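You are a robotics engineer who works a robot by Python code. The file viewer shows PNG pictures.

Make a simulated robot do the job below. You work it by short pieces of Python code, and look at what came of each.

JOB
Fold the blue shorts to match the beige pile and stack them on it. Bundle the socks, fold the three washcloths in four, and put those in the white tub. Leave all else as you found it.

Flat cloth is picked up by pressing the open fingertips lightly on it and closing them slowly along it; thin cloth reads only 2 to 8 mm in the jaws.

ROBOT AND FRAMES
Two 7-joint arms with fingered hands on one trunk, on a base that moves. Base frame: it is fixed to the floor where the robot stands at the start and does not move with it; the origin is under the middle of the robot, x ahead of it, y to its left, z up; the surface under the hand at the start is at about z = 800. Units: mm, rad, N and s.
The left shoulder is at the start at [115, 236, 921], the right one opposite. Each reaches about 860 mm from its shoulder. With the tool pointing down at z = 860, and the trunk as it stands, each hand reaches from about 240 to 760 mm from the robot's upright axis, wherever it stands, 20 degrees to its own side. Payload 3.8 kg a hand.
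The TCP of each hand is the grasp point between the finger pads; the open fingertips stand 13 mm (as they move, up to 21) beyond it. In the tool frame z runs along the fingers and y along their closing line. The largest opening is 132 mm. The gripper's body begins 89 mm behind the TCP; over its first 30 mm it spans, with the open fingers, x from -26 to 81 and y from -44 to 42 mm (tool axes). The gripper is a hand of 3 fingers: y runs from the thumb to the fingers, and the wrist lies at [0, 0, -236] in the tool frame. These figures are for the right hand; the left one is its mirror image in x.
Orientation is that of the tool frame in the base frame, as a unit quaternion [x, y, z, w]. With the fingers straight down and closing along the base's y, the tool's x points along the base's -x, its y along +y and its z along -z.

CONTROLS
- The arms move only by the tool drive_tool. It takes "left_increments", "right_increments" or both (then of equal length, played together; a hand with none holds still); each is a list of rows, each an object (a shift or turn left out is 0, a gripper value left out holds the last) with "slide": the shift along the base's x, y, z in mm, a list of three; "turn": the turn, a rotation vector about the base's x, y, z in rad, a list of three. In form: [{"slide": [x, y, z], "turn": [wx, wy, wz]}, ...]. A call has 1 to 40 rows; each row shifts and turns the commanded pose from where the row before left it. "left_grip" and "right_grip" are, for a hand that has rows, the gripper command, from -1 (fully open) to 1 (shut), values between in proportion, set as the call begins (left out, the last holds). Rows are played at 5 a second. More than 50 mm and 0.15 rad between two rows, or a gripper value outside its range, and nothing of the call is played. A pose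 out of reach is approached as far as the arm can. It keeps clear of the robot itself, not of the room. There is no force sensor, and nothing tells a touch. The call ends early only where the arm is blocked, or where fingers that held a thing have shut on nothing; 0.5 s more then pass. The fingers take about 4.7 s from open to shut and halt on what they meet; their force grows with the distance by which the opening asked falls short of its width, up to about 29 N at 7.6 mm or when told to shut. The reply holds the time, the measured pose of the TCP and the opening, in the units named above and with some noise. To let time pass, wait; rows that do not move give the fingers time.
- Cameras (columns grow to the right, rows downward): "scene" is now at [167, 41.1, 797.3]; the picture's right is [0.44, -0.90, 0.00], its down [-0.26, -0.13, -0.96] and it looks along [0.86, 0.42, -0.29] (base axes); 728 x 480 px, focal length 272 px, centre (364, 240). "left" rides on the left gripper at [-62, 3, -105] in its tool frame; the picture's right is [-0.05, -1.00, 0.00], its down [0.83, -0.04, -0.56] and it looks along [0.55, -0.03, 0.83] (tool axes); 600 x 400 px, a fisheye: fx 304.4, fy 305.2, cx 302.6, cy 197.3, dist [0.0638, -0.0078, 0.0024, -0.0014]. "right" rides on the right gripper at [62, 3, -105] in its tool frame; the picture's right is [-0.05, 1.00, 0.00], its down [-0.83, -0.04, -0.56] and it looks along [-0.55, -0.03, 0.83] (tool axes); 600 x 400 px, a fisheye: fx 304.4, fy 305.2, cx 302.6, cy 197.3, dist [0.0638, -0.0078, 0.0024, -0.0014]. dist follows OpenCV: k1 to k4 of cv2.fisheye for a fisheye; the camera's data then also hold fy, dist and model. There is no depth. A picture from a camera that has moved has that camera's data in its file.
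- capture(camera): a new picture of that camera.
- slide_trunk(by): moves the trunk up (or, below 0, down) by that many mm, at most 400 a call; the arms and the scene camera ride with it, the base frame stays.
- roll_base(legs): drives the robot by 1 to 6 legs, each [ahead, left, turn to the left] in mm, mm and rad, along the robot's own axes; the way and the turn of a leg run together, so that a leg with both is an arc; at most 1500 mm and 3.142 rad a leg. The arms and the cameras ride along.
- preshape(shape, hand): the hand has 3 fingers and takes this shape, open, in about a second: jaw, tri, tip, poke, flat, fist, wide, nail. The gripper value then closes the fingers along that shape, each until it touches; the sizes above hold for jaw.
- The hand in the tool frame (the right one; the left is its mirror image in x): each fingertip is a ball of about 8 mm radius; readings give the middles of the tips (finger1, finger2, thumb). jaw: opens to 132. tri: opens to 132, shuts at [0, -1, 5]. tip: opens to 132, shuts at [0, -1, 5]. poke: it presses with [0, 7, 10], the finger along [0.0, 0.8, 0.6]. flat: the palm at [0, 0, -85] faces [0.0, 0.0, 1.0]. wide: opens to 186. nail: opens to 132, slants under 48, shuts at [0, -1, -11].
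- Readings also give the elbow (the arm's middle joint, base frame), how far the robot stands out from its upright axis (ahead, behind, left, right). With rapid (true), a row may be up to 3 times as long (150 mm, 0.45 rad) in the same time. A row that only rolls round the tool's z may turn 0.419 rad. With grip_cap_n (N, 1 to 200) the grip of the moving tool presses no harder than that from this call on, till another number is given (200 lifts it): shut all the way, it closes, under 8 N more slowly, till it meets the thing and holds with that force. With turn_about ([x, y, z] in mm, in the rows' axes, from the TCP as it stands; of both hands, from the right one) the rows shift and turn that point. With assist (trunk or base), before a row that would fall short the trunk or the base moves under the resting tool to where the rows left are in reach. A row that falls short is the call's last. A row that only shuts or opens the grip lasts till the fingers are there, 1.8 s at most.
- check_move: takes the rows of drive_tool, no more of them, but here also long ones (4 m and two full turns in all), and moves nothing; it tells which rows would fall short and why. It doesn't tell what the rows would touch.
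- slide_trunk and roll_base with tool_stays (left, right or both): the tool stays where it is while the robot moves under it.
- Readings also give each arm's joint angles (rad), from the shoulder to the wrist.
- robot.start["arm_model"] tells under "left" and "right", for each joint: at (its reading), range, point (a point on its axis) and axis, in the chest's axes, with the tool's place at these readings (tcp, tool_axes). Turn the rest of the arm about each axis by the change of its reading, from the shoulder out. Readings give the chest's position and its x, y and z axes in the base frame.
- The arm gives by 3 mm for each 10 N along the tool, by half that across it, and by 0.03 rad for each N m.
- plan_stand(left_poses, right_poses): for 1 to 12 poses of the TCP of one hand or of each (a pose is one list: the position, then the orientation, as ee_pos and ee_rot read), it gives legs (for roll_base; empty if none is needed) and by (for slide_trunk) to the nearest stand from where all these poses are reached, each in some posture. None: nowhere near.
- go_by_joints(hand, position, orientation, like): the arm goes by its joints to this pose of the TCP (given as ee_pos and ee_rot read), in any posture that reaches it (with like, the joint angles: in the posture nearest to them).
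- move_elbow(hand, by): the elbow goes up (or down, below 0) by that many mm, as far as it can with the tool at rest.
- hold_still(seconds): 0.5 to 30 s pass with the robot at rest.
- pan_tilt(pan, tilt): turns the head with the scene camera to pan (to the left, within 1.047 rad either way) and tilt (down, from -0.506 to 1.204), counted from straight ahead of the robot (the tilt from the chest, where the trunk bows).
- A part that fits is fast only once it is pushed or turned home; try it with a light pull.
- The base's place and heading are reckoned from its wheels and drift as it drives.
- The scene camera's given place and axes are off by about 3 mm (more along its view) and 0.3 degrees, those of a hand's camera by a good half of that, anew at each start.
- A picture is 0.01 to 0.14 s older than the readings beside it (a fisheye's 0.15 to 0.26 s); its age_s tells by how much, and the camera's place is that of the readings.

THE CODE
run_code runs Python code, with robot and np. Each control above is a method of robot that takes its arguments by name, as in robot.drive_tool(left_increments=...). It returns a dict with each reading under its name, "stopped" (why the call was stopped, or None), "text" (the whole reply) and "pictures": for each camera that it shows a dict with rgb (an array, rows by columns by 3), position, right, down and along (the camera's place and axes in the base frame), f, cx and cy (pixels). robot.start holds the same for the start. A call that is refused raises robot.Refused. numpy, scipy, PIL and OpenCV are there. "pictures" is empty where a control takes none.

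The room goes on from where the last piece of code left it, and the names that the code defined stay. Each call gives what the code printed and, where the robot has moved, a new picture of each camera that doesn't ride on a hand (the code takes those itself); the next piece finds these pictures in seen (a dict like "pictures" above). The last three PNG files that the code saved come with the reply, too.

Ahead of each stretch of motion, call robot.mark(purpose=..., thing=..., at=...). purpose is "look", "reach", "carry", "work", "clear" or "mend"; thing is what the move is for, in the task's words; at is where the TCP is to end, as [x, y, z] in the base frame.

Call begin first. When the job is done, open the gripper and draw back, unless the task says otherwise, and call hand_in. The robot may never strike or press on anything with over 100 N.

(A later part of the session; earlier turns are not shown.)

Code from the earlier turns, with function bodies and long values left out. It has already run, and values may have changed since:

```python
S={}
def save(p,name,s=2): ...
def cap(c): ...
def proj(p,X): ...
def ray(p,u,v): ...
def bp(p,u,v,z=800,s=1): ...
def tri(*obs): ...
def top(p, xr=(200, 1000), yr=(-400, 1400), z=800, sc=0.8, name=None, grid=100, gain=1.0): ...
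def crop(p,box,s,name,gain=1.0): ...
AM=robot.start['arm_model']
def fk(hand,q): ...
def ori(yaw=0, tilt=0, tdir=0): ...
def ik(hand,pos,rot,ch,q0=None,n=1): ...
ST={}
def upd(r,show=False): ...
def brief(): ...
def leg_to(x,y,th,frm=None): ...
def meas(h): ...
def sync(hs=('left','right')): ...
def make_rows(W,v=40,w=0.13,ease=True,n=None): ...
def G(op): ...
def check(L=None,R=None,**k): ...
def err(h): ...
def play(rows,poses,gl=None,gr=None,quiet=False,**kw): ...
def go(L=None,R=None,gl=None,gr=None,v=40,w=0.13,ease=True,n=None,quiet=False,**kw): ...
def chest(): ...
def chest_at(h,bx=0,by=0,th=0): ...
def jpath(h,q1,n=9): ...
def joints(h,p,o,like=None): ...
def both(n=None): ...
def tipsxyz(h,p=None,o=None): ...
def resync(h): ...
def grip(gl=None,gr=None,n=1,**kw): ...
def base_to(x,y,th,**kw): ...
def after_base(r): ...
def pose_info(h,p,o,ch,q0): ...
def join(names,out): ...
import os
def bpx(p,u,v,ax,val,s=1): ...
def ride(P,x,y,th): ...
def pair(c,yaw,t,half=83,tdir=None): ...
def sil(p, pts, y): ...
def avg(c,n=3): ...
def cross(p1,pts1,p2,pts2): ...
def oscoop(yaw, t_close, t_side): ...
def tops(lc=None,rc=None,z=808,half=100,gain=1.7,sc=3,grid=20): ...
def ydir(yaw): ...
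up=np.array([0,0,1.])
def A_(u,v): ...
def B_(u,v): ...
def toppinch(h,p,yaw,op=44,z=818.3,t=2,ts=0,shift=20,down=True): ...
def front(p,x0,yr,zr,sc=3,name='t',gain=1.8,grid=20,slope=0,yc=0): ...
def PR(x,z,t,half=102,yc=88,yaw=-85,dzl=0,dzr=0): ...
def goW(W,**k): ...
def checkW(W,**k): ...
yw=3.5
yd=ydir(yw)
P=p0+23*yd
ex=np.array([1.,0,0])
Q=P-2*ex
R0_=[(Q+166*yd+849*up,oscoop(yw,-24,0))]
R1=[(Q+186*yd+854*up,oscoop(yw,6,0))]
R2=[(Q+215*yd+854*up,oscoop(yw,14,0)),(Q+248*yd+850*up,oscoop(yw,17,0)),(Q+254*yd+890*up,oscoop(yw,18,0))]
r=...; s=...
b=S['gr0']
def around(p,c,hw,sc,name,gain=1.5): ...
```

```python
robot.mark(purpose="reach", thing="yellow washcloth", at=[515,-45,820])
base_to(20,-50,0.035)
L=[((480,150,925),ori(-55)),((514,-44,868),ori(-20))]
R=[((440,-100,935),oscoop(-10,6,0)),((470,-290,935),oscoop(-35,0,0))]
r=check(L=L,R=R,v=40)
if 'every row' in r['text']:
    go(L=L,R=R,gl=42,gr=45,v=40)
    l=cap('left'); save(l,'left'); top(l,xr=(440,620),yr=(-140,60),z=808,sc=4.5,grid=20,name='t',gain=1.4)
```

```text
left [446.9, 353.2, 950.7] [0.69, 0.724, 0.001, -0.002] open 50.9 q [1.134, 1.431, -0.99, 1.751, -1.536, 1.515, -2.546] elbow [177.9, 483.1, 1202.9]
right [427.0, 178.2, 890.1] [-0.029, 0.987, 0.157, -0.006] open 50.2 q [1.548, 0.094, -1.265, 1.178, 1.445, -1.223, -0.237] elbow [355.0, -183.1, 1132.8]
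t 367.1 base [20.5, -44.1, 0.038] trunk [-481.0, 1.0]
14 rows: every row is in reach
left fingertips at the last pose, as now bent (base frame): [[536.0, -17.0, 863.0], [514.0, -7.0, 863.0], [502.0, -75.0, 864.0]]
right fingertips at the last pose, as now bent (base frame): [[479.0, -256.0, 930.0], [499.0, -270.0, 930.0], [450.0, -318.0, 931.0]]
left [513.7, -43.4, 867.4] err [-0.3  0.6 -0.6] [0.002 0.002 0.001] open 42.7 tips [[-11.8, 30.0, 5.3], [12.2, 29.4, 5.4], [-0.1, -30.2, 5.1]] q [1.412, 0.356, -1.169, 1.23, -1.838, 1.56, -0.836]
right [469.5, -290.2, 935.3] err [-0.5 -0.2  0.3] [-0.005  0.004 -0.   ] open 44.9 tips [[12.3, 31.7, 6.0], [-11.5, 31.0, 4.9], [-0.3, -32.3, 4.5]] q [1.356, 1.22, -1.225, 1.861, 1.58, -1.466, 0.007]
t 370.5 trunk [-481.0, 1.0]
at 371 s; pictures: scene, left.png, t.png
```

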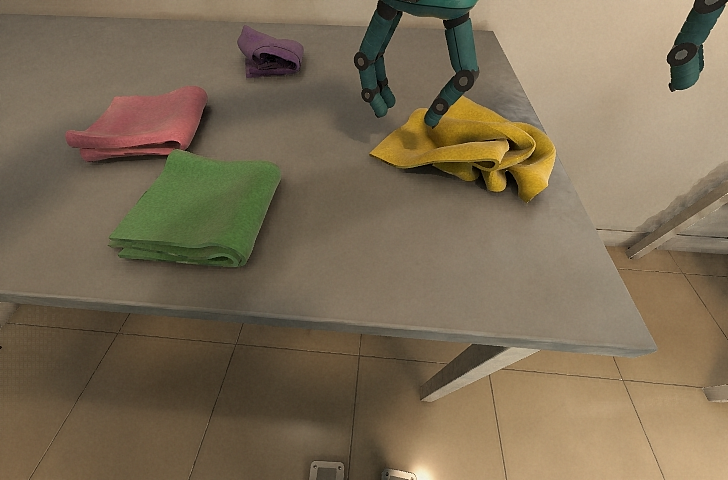

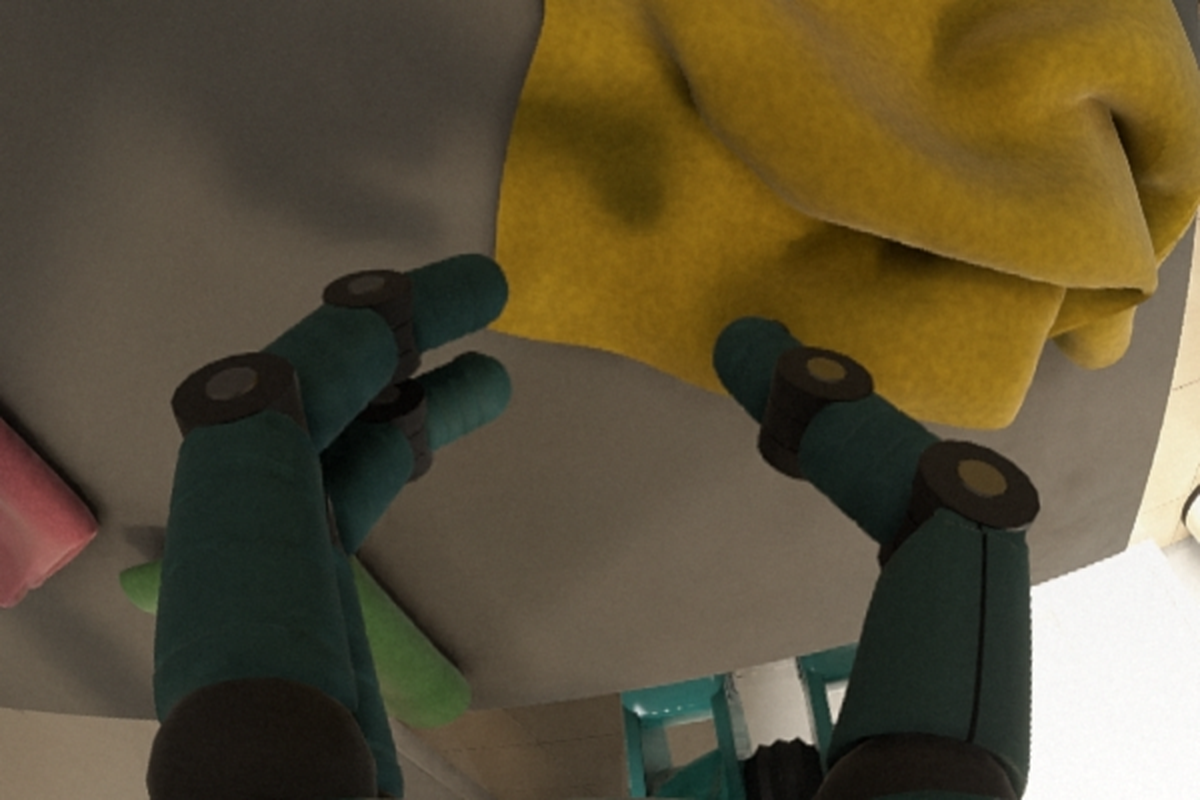

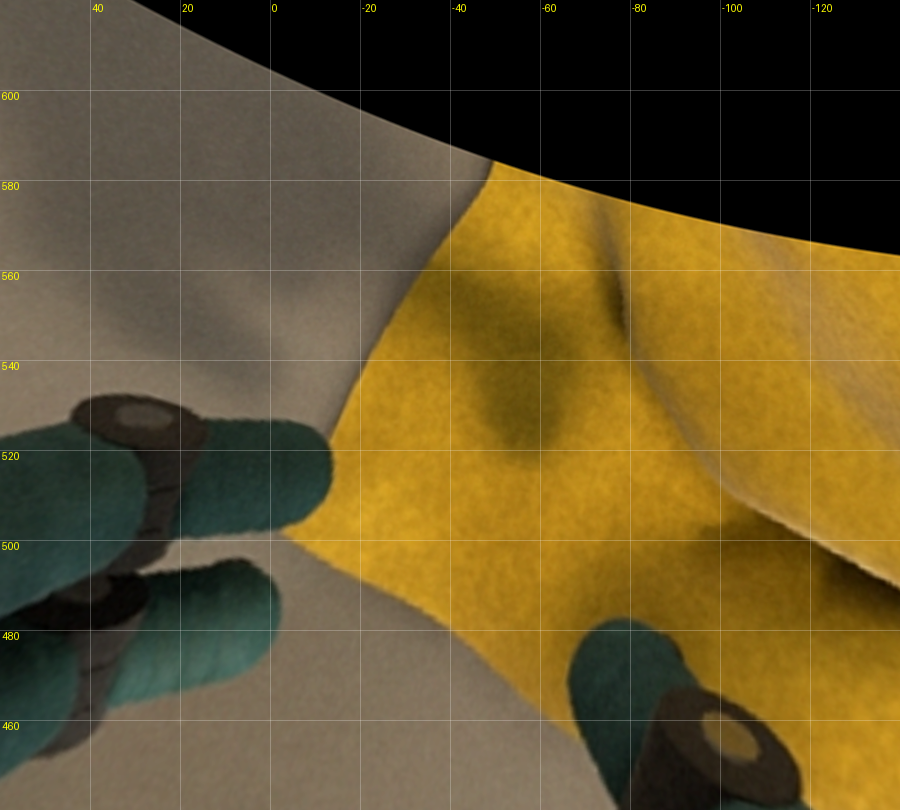

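```python
toppinch('left',(510.5,-49),-22,op=43,z=818.3,t=1.5,shift=-8)
l=cap('left'); save(l,'left')
```

```text
left [510.5, -48.8, 820.4] err [0.  0.2 2.1] [-0.003 -0.005 -0.003] open 42.7 tips [[-11.8, 30.0, 5.3], [12.2, 29.4, 5.4], [-0.1, -30.2, 5.1]] q [1.365, 0.304, -1.23, 1.171, -1.894, 1.485, -0.874]
t 372.4 trunk [-481.0, 1.0]
left [508.7, -54.4, 820.3] err [1.2 2.  2. ] [ 0.001 -0.005 -0.   ] open 0.0 [[-11.9, 7.5, 5.2], [10.9, 6.8, 5.6], [-0.4, -9.9, 4.7]]
t 377.3
at 377 s; pictures: scene, left.png
```

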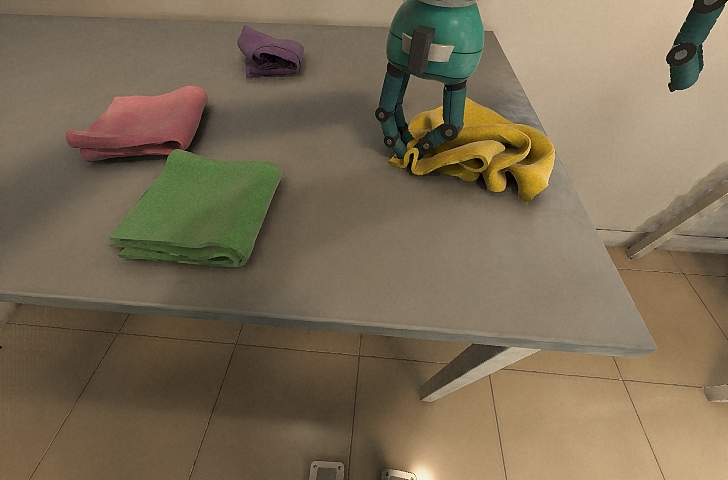

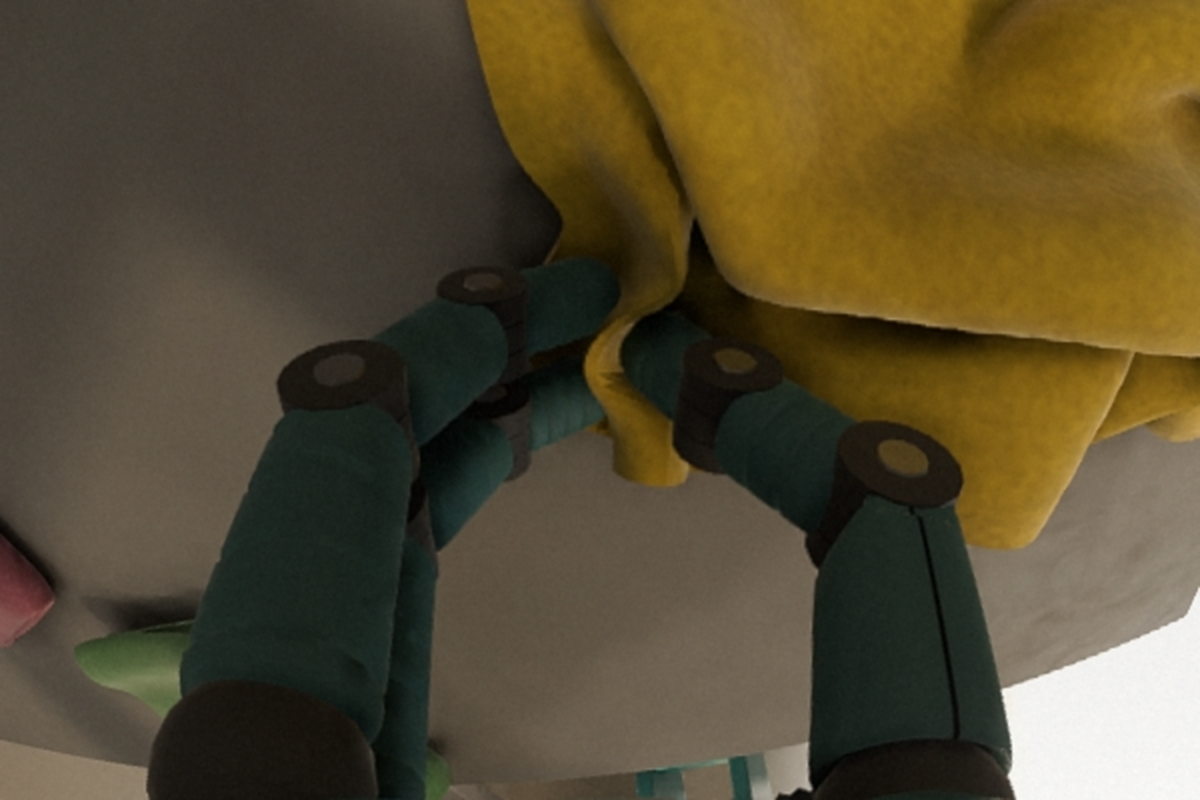

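```python
robot.mark(purpose="work", thing="yellow washcloth", at=[395,25,860])
go(L=[((495,-44,848),oscoop(-24,1,3)),((440,-8,862),oscoop(-28,0,8)),((395,24,860),oscoop(-32,0,12))],v=18)
s=avg('scene'); crop(s,(270,70,600,280),4,'c',1.5)
top(s,xr=(320,720),yr=(-280,120),z=808,sc=2.6,name='t',grid=20,gain=1.4)
```

```text
left [395.1, 24.7, 859.9] err [ 0.1  0.7 -0.1] [ 0.003  0.002 -0.003] open 0.0 tips [[-11.9, 7.5, 5.2], [11.2, 5.8, 4.7], [0.3, -9.5, 4.0]] q [1.208, 0.764, -1.225, 2.086, -2.054, 1.454, -0.623]
t 380.0 trunk [-481.0, 1.0]
at 380 s; pictures: scene, c.png, t.png
```

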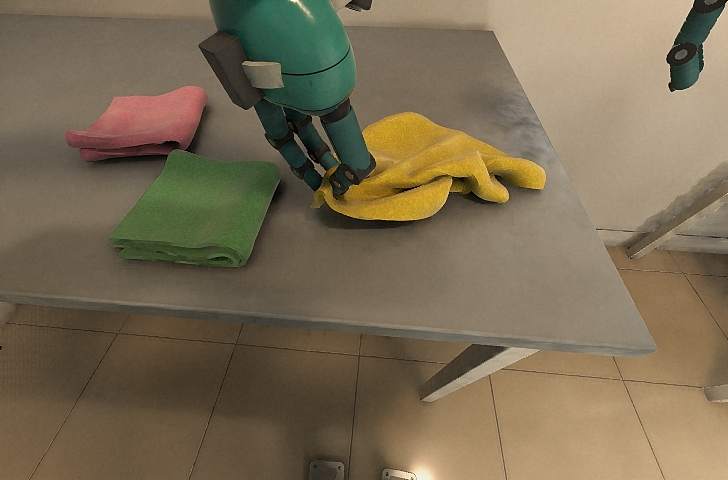

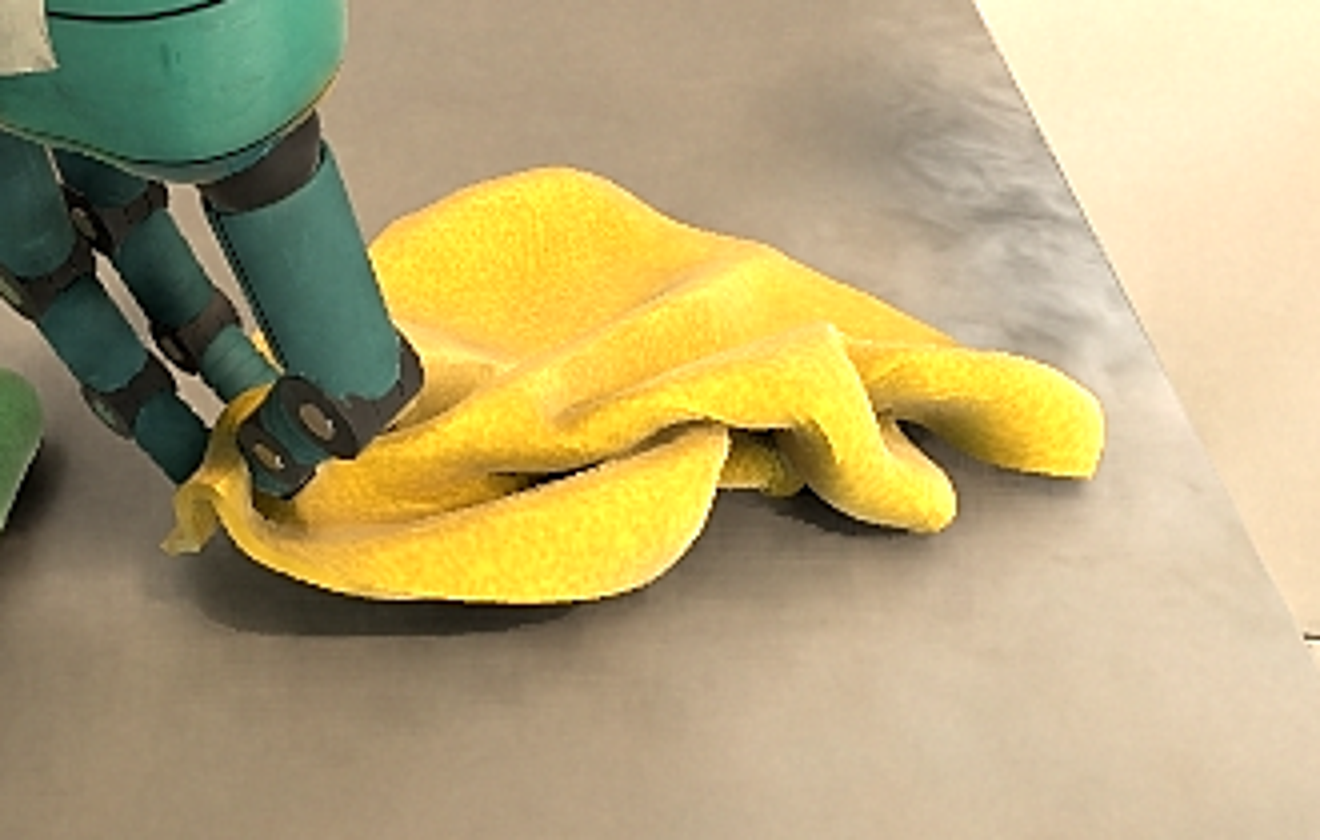

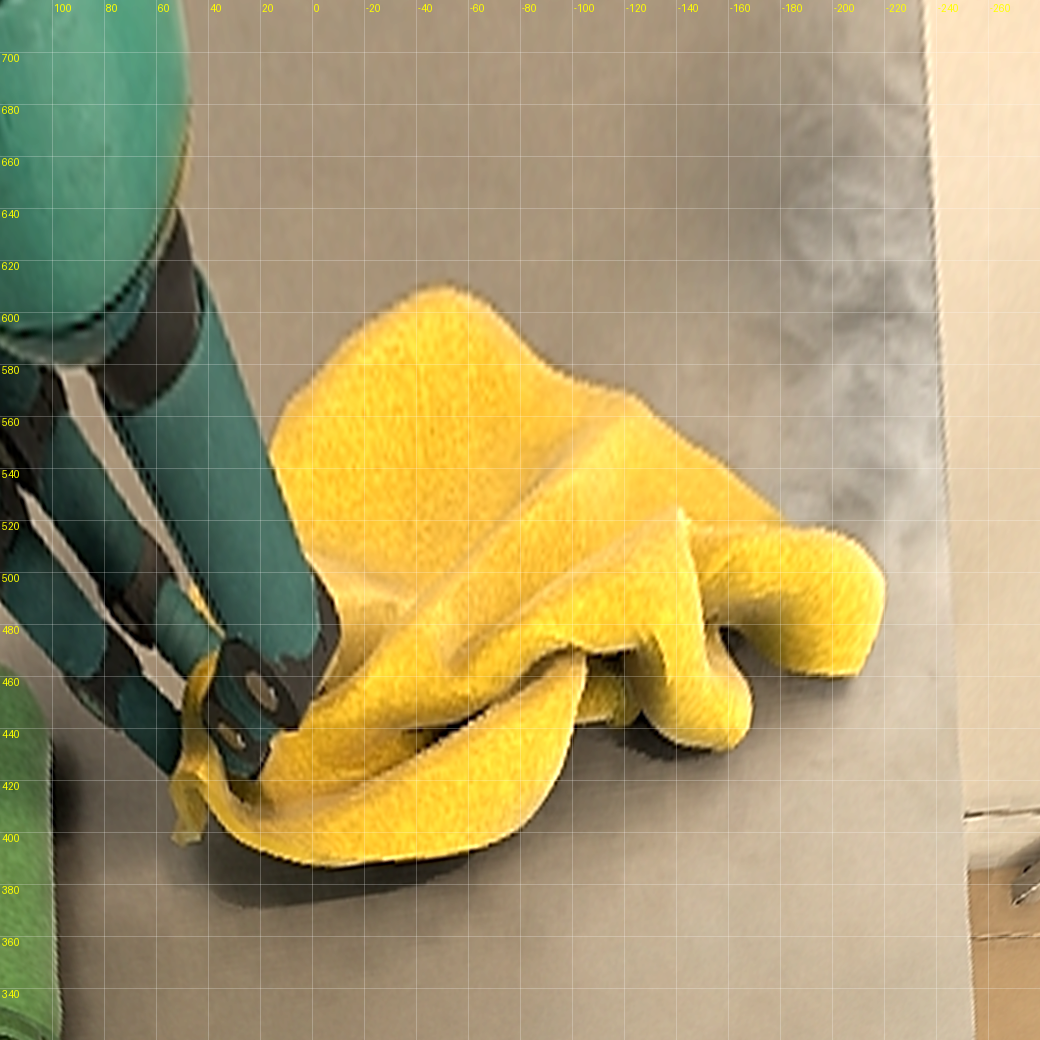

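```python
robot.mark(purpose="work", thing="yellow washcloth", at=[490,-50,1130])
L=[((440,0,960),oscoop(-36,0,8)),((480,-40,1060),oscoop(-42,0,4)),((490,-50,1130),oscoop(-45,0,0))]
r=check(L=L,v=28)
if 'every row' in r['text']:
    go(L=L,v=28)
    l,r=both()
```

```text
13 rows: every row is in reach
left fingertips at the last pose, as now bent (base frame): [[503.0, -53.0, 1125.0], [486.0, -37.0, 1125.0], [483.0, -56.0, 1126.0]]
left [489.4, -49.7, 1129.3] err [-0.6  0.3 -0.7] [ 0.003  0.003 -0.005] open 0.0 tips [[-11.5, 5.5, 4.7], [11.2, 5.8, 4.7], [0.3, -9.5, 4.0]] q [1.934, 0.518, -1.189, 1.255, -1.335, 1.78, -1.206]
t 383.1 trunk [-481.0, 1.0]
at 383 s; pictures: scene, left.png, right.png
```

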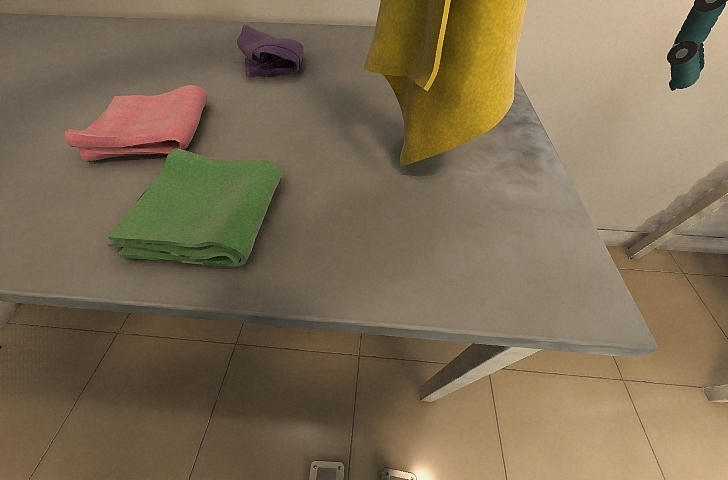

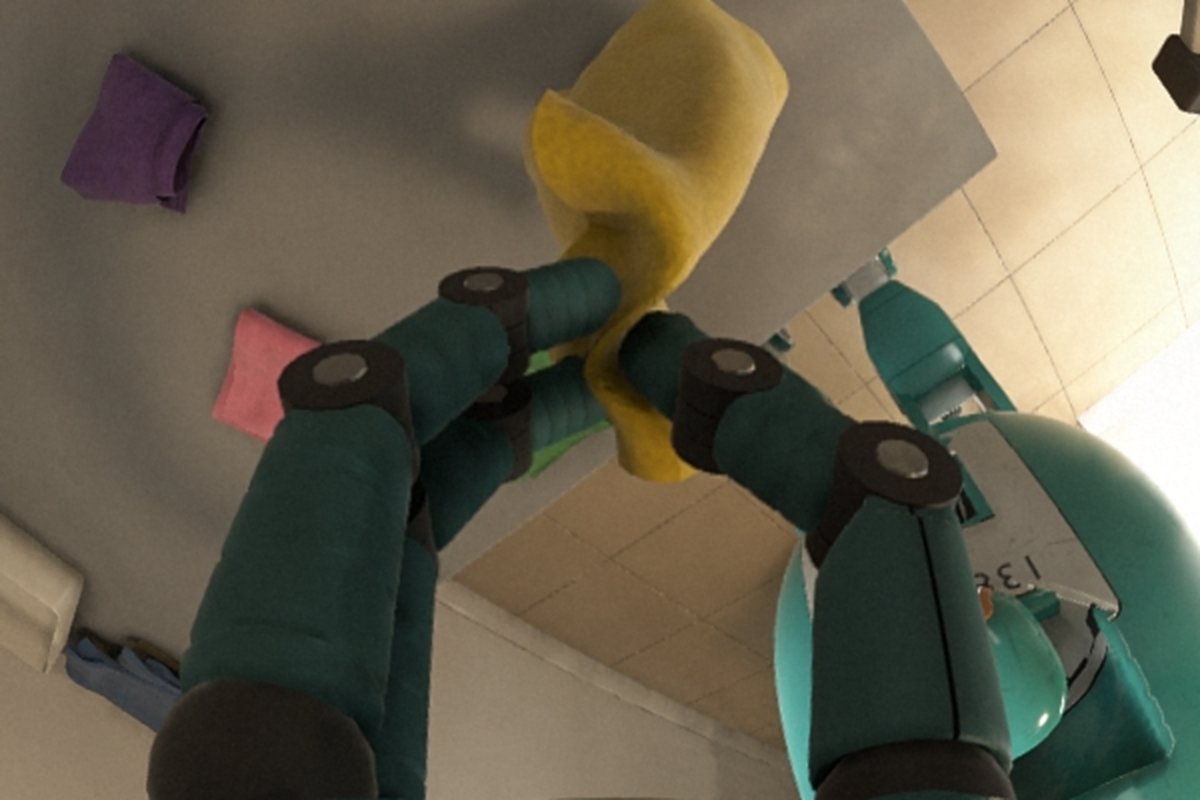

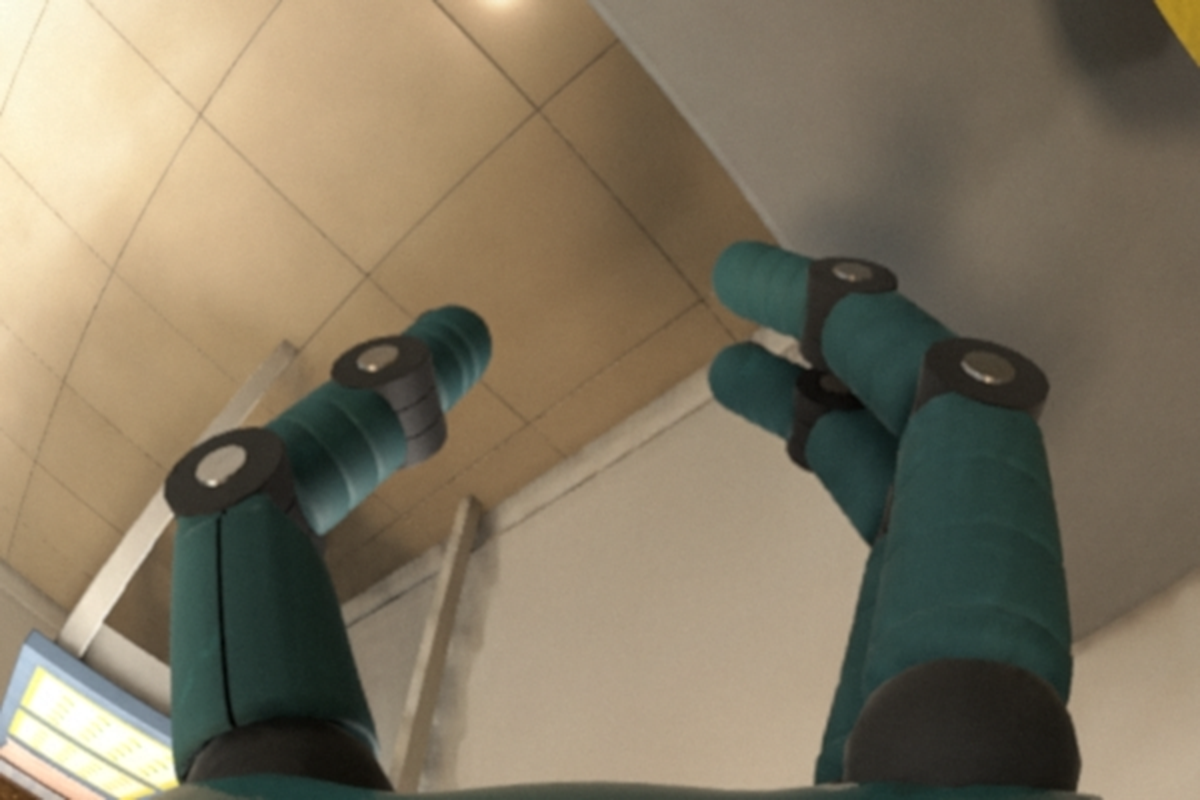

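```python
S['yh_l']=avg('left'); S['yh_s0']=avg('scene')
robot.mark(purpose="look", thing="yellow washcloth", at=[490,-50,1130])
upd(robot.pan_tilt(pan=-0.1,tilt=0.3))
s=avg('scene'); S['yh_s']=s
crop(s,(250,50,500,400),3,'c',1.6)
crop(S['yh_l'],(230,0,420,260),4,'c2',1.6)
```

```text
at 388 s; pictures: scene, c.png, c2.png
```

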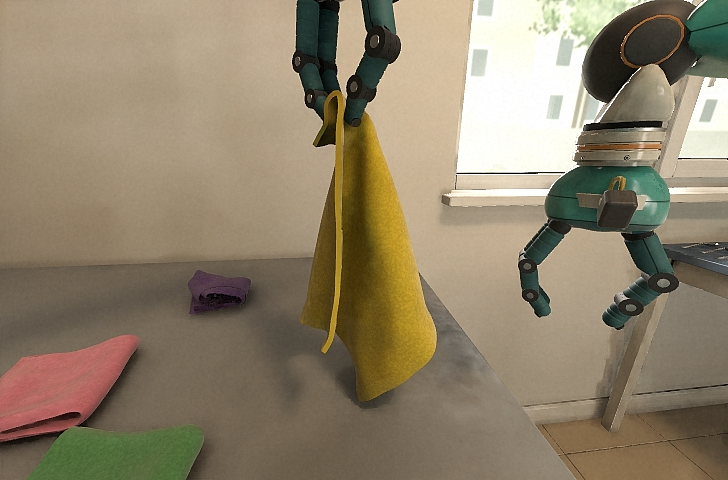

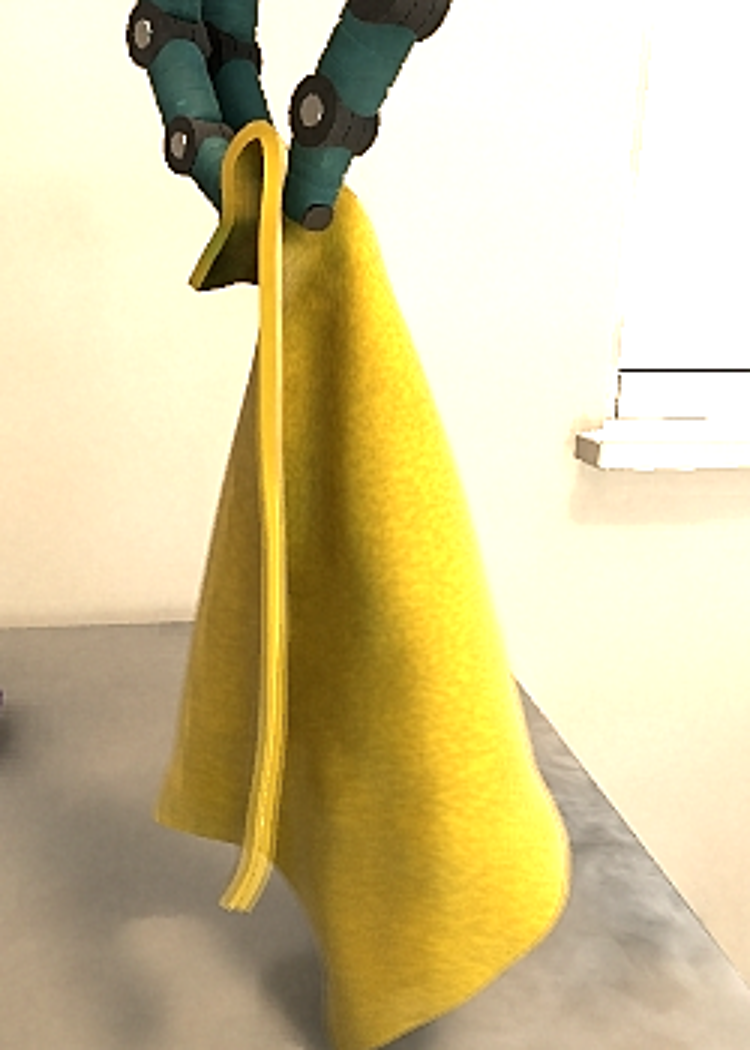

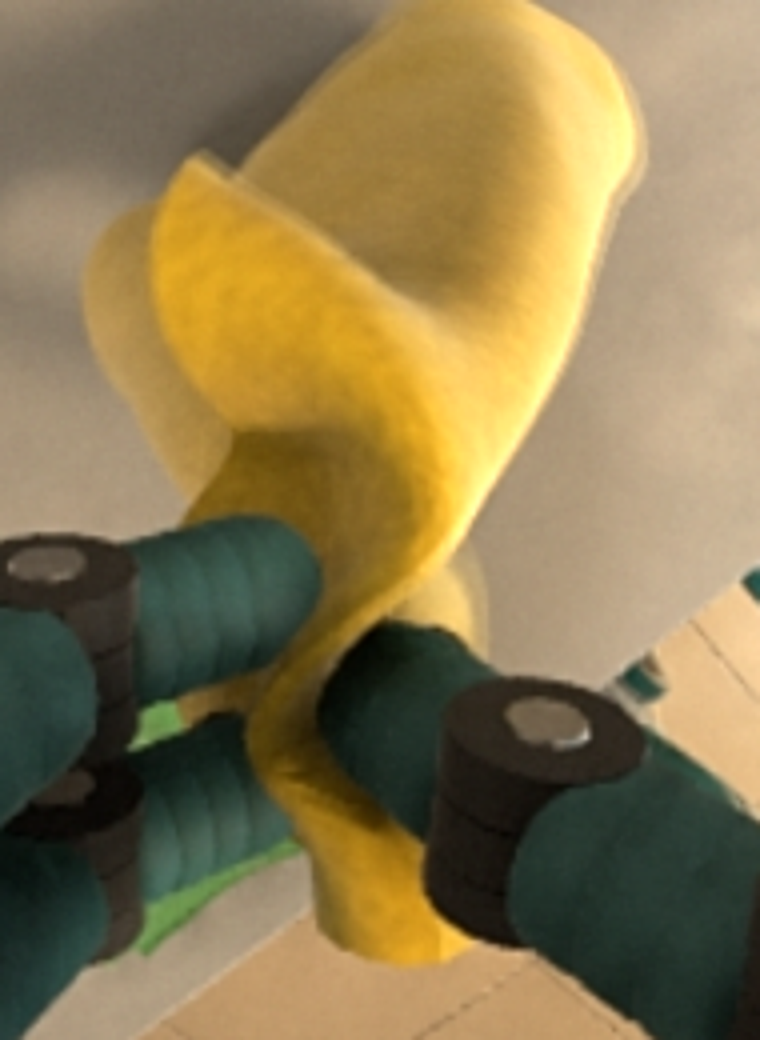

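```python
s=S['yh_s']; print(s['position'])
pin=np.array(ST['left_ee_pos'])
def onray(p,u,v,c,L):
    d=ray(p,u,v); o=p['position']-c; b=d@o; q=b*b-(o@o-L*L)
    return [(p['position']+d*t).round() for t in (-b-np.sqrt(max(q,0)),-b+np.sqrt(max(q,0)))]
for L_ in (205,220): print('E',onray(s,250+235/3,50+908/3,pin,L_))
print('D',onray(s,250+158/3,50+820/3,pin,238))
print('E tri',tri((s,250+235/3,50+908/3),(S['yh_s0'],427,88)))
print('bottom tri',tri((s,360,402),(S['yh_s0'],402,165)))
ch=chest(); q0=ST['right_joint angles']
for (p,yw_,ts) in [((505,-45,935),-105,-65),((505,-45,935),-105,-50),((505,-45,935),-120,-60),((480,-130,1030),-95,-30),((450,-180,1060),-87,0)]:
    q0=pose_info('right',p,oscoop(yw_,0,ts),ch,q0)
pose_info('left',(520,0,1150),ori(30),ch,ST['left_joint angles'])
```

```text
[ 221.7  -49.6 1088.2]
E [array([337., -39., 993.]), array([382., -35., 956.])]
E [array([ 294.,  -43., 1028.]), array([425., -31., 920.])]
D [array([ 262.,  -42., 1061.]), array([504.,   5., 899.])]
E tri (array([377.9, -42. , 954.5]), [7.9, 7.9])
bottom tri (array([455.6, -51.9, 828.2]), [8.6, 8.6])
right (505, -45, 935) e 0 q [ 0.94  0.95 -1.01  1.81  1.81 -0.45  0.87] elbow [ 272. -490. 1069.] wrist [ 449. -252. 1035.] d 430
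right (505, -45, 935) e 0 q [ 1.14  0.95 -1.11  1.83  1.56 -0.66  1.26] elbow [ 303. -474. 1114.] wrist [ 458. -220. 1087.] d 425
right (505, -45, 935) e 0 q [ 0.81  0.87 -0.85  2.    0.95 -0.65  1.73] elbow [ 255. -482. 1031.] wrist [ 403. -222. 1053.] d 385
right (480, -130, 1030) e 0 q [ 1.19  0.99 -0.72  1.84  1.68 -1.41  1.17] elbow [ 306. -480. 1143.] wrist [ 470. -248. 1235.] d 422
right (450, -180, 1060) e 0 q [ 1.57  0.99 -1.02  1.85  1.72 -1.77  1.2 ] elbow [ 331. -447. 1232.] wrist [ 450. -180. 1296.] d 421
left (520, 0, 1150) e 0 q [ 1.99  0.61 -1.29  1.17 -1.27  1.77 -0.06] elbow [ 337.  227. 1319.] wrist [ 520.   -0. 1386.] d 550
at 388 s; pictures: none, as the robot has not moved
```

```python
robot.mark(purpose="reach", thing="yellow washcloth", at=[502,-35,955])
L=[((520,10,1150),ori(45))]
R=[((490,-140,985),oscoop(-97,0,-62))]
r=check(L=L,R=R,v=25,w=0.1)
if 'every row' in r['text']:
    go(L=L,R=R,gr=56,v=25,w=0.1)
    upd(robot.hold_still(seconds=1.5))
    s=avg('scene'); l=avg('left'); r=avg('right'); save(r,'right'); save(l,'left')
    crop(s,(180,50,480,400),3,'c',1.5)
```

```text
18 rows: every row is in reach
left fingertips at the last pose, as now bent (base frame): [[524.0, 23.0, 1145.0], [507.0, 6.0, 1145.0], [527.0, 3.0, 1146.0]]
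right fingertips at the last pose, as now bent (base frame): [[522.0, -132.0, 992.0], [519.0, -144.0, 972.0], [458.0, -132.0, 983.0]]
left [519.7, 10.5, 1150.2] err [-0.3  0.5  0.2] [ 0.     0.004 -0.004] open 0.0 tips [[-11.5, 5.5, 4.7], [11.2, 5.8, 4.7], [0.3, -9.5, 4.0]] q [1.981, 0.637, -1.286, 1.192, -1.265, 1.773, 0.192]
right [489.5, -139.7, 984.7] err [-0.5  0.3 -0.3] [ 0.001  0.    -0.002] open 55.0 tips [[12.8, 35.2, 5.9], [-12.1, 35.8, 5.2], [-0.4, -37.1, 4.5]] q [0.944, 1.203, -0.915, 1.815, 2.274, -0.728, 0.475]
t 392.6 trunk [-481.0, 1.0]
at 395 s; pictures: scene, right.png, left.png, c.png
```

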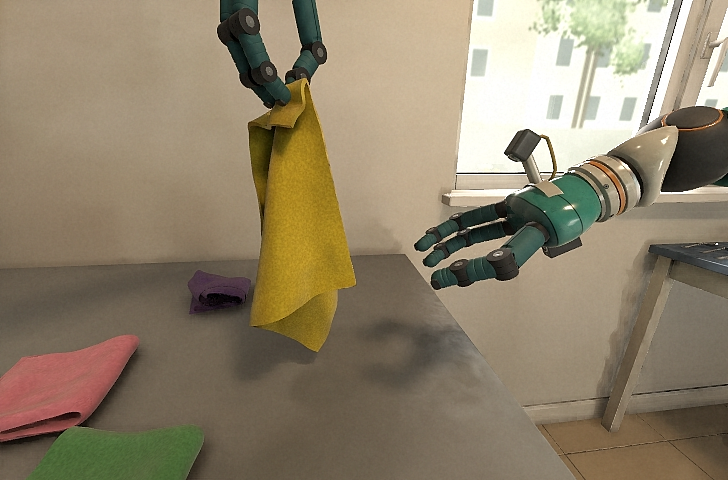

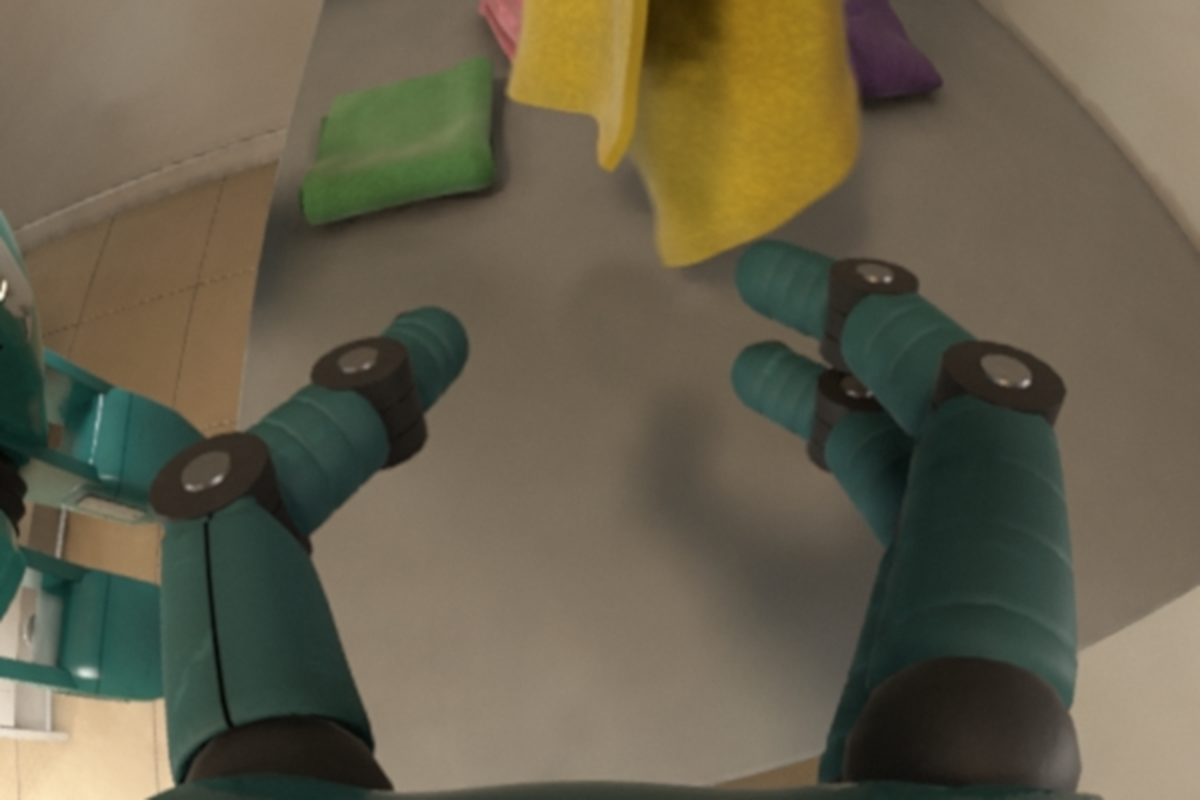

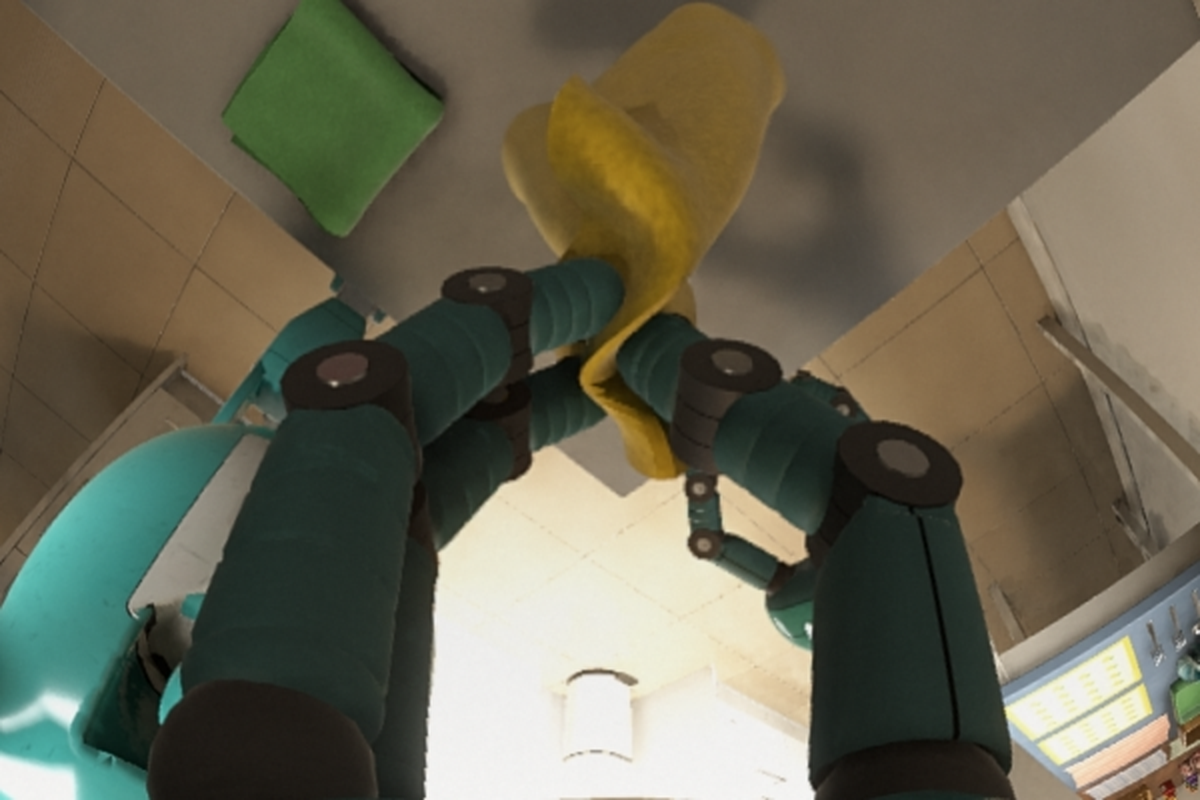

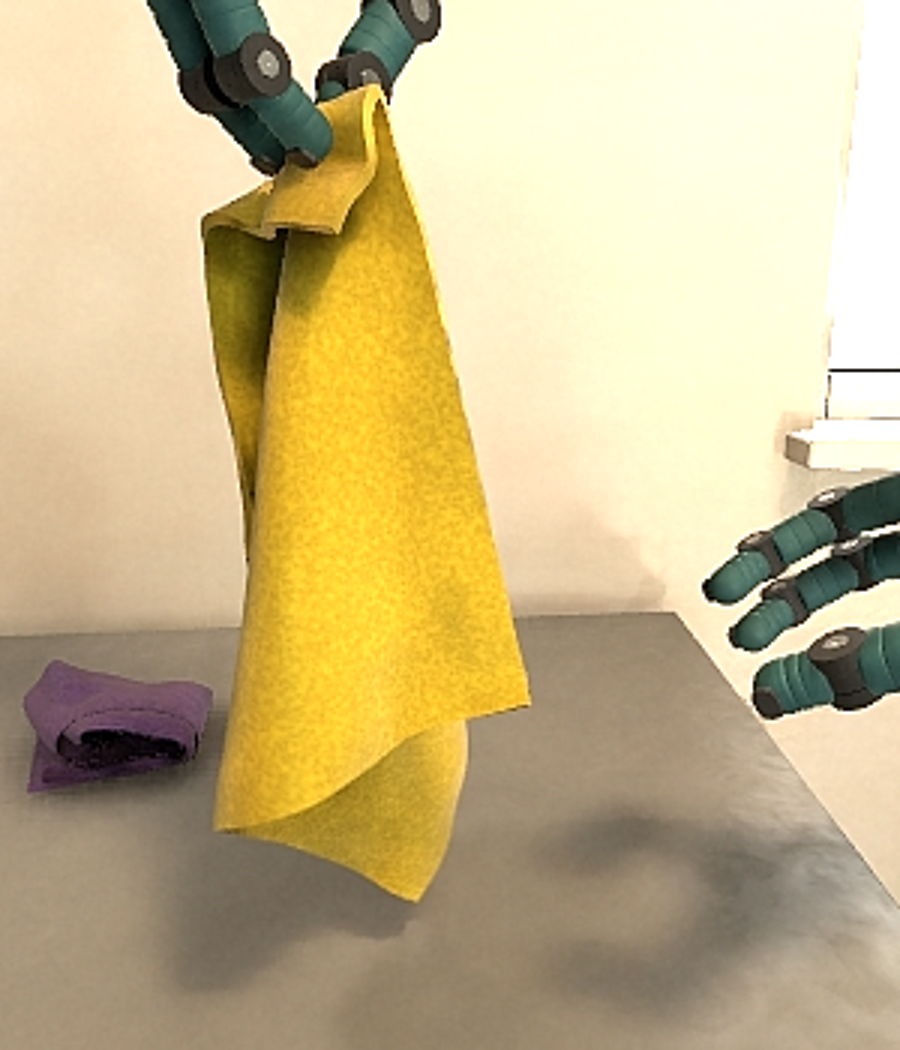

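```python
def Sx(u,v): return (s,180+(u+.5)/3-.5,50+(v+.5)/3-.5)
E,res=tri(Sx(530,705),(r,608,170,2)); print('E',E,res)
print('left fold',tri(Sx(215,828),(r,510,97,2)))
print('bottom',tri(Sx(415,900),(r,668,266,2)))
# edge point higher up: search along scene edge for the best match with right-camera edge point
for uv in [(628,130),(636,70),(642,10)]:
    best=min((tri(Sx(530+(440-530)*t,705+(310-705)*t),(r,*uv,2)) for t in np.linspace(0,1,60)),key=lambda x:x[1][0]); print(uv,best)
best=min((tri(Sx(530+(400-530)*t,705+(740-705)*t),(r,598,120,2)) for t in np.linspace(0,1.4,60)),key=lambda x:x[1][0]); print('bottom edge pt',best)
# scene-vs-right offset check with the right thumb tip
print(tipsxyz('right'), proj(s,tipsxyz('right')))
```

```text
E [499.  -56.4 953.9] [4.5, 4.5]
left fold (array([468.3,  49.6, 922.1]), [0.2, 0.2])
bottom (array([533.4,  -5.2, 840.6]), [3.7, 3.7])
(628, 130) (array([507.5, -54.1, 973. ]), [0.5, 0.5])
(636, 70) (array([510.7, -50.3, 990.9]), [0.2, 0.2])
(642, 10) (array([ 513.3,  -46.7, 1008.1]), [0.4, 0.4])
bottom edge pt (array([504.9,  11.1, 928.8]), [0.5, 0.5])
[[ 525.9 -133.3  993. ]
 [ 525.  -145.6  971.3]
 [ 453.2 -131.8  981.9]] [[417.5598075  239.62975927]
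 [426.70434575 256.75833778]
 [434.75366097 273.45241904]]
at 395 s; pictures: none, as the robot has not moved
```

```python
o=oscoop(-93,0,-72)
R=[((503,-80,987),o),((507,-34,973),o)]
r=check(R=R,v=18)
if 'every row' in r['text']:
    go(R=R,gr=40,v=18)
    r=cap('right'); save(r,'right'); s=avg('scene'); crop(s,(230,170,480,370),4,'c',1.5)
```

```text
8 rows: every row is in reach
right fingertips at the last pose, as now bent (base frame): [[542.0, -26.0, 982.0], [543.0, -34.0, 960.0], [470.0, -28.0, 971.0]]
right [506.9, -33.6, 972.4] err [-0.1  0.4 -0.6] [-0.003  0.002 -0.001] open 38.4 tips [[12.2, 27.6, 5.3], [-11.9, 28.5, 6.3], [-0.1, -29.3, 3.3]] q [0.976, 0.88, -0.937, 1.628, 2.288, -0.681, 0.361]
t 398.1 trunk [-481.0, 1.0]
at 398 s; pictures: scene, right.png, c.png
```

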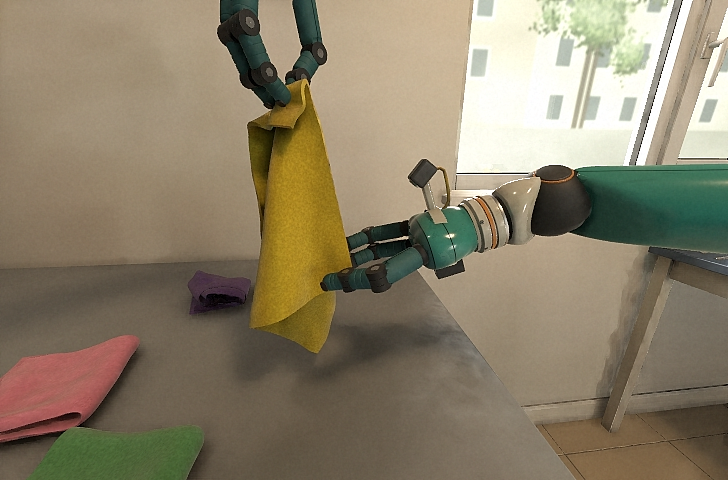

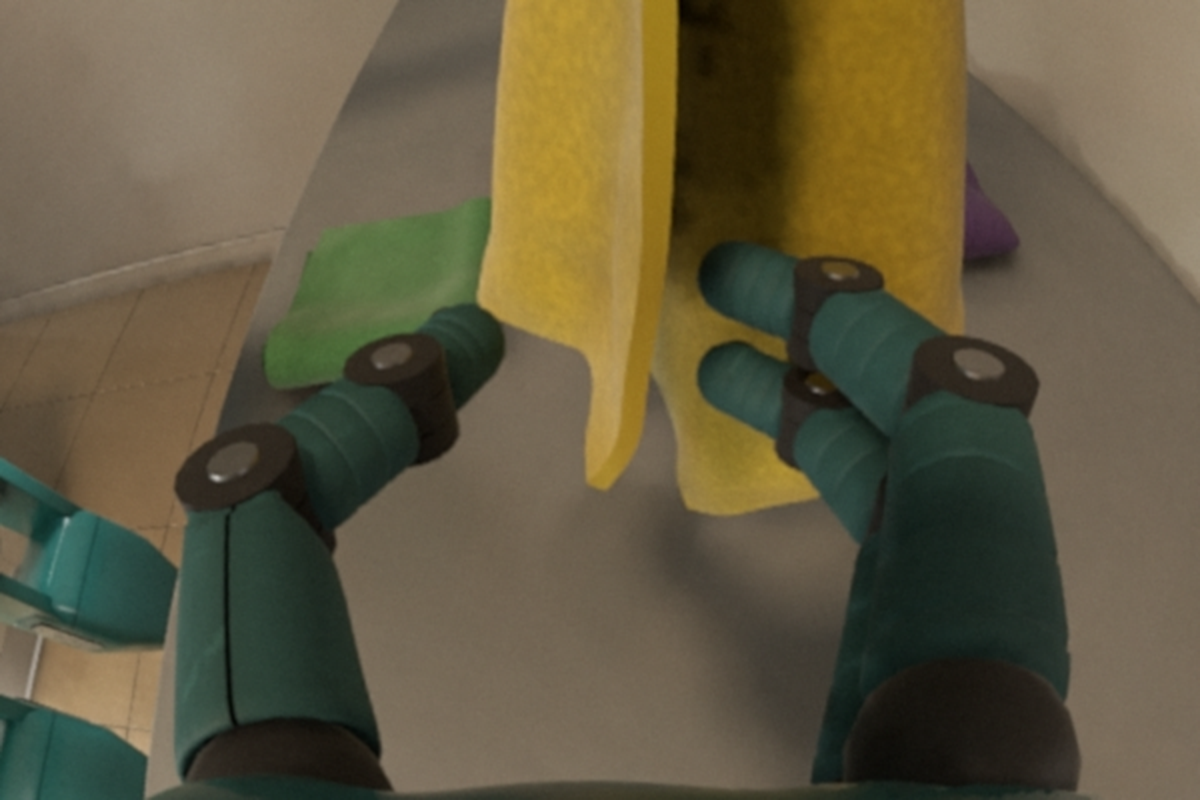

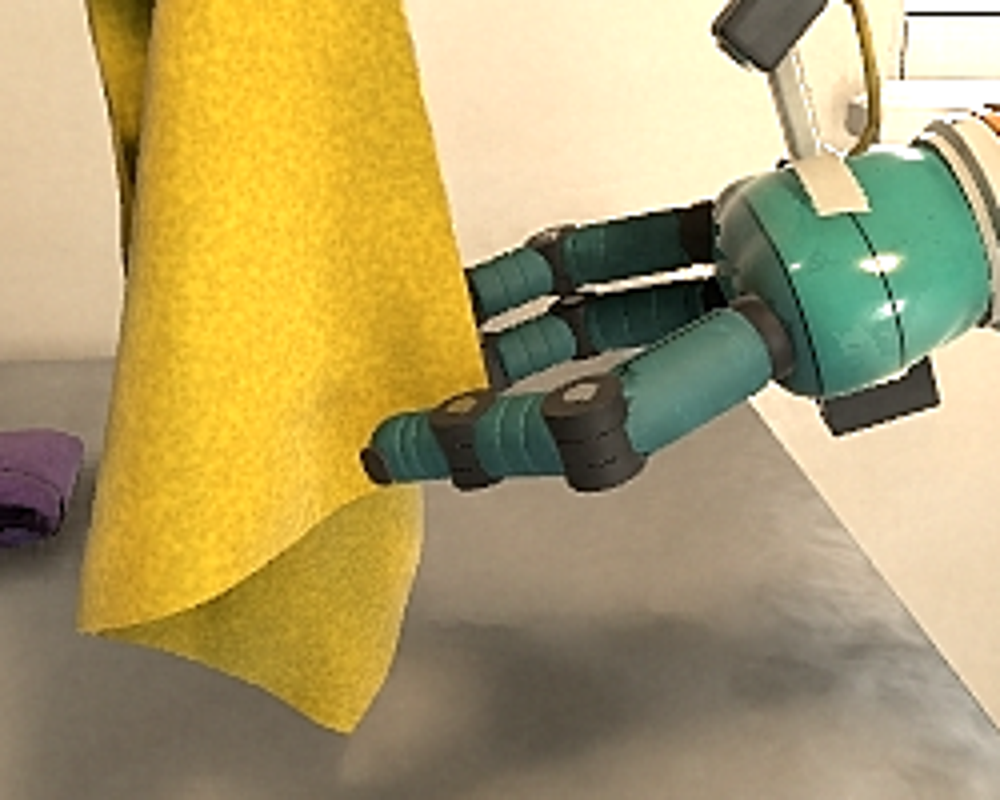

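```python
go(R=[((509,-34,974),o)],gr=0,n=7,ease=False,quiet=True); grip(gr=0,n=2)
robot.mark(purpose="work", thing="yellow washcloth", at=[473,-77,1090])
L=[((512,10,1140),ori(32)),((492,10,1115),ori(16)),((470,10,1090),ori(3))]
R=[((506,-90,1002),oscoop(-91,0,-55)),((493,-144,1042),oscoop(-89,0,-30)),((478,-162,1090),oscoop(-87,0,0))]
r=check(L=L,R=R,v=20,w=0.1)
if 'every row' in r['text']:
    go(L=L,R=R,v=20,w=0.1)
    s=avg('scene'); l,r=both(); front(s,480,(-260,120),(800,1130),slope=-0.05,yc=-77,gain=1.6,sc=2.6)
```

```text
right [508.7, -34.0, 972.9] err [-0.3  0.  -1.1] [-0.003  0.002 -0.001] open 0.0 [[11.7, 2.8, 4.0], [-12.5, 3.1, 6.4], [0.3, -7.3, 4.0]]
t 401.9
15 rows: every row is in reach
left fingertips at the last pose, as now bent (base frame): [[482.0, 17.0, 1085.0], [458.0, 16.0, 1085.0], [470.0, 0.0, 1086.0]]
right fingertips at the last pose, as now bent (base frame): [[480.0, -149.0, 1084.0], [481.0, -173.0, 1083.0], [471.0, -162.0, 1085.0]]
left [470.5, 9.7, 1090.6] err [ 0.5 -0.3  0.6] [-0.004 -0.002  0.002] open 0.0 tips [[-11.5, 5.5, 4.7], [11.2, 5.8, 4.7], [0.3, -9.5, 4.0]] q [1.841, 0.728, -1.232, 1.553, -1.326, 1.686, -0.311]
right [477.8, -161.7, 1089.6] err [-0.2  0.3 -0.4] [-0.001  0.001 -0.001] open 0.0 tips [[12.0, 3.5, 6.6], [-12.5, 3.1, 6.4], [0.3, -7.3, 4.0]] q [1.861, 0.977, -1.347, 1.681, 1.887, -1.62, 1.091]
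t 405.5 trunk [-481.0, 1.0]
at 406 s; pictures: scene, left.png, right.png, t.png
```

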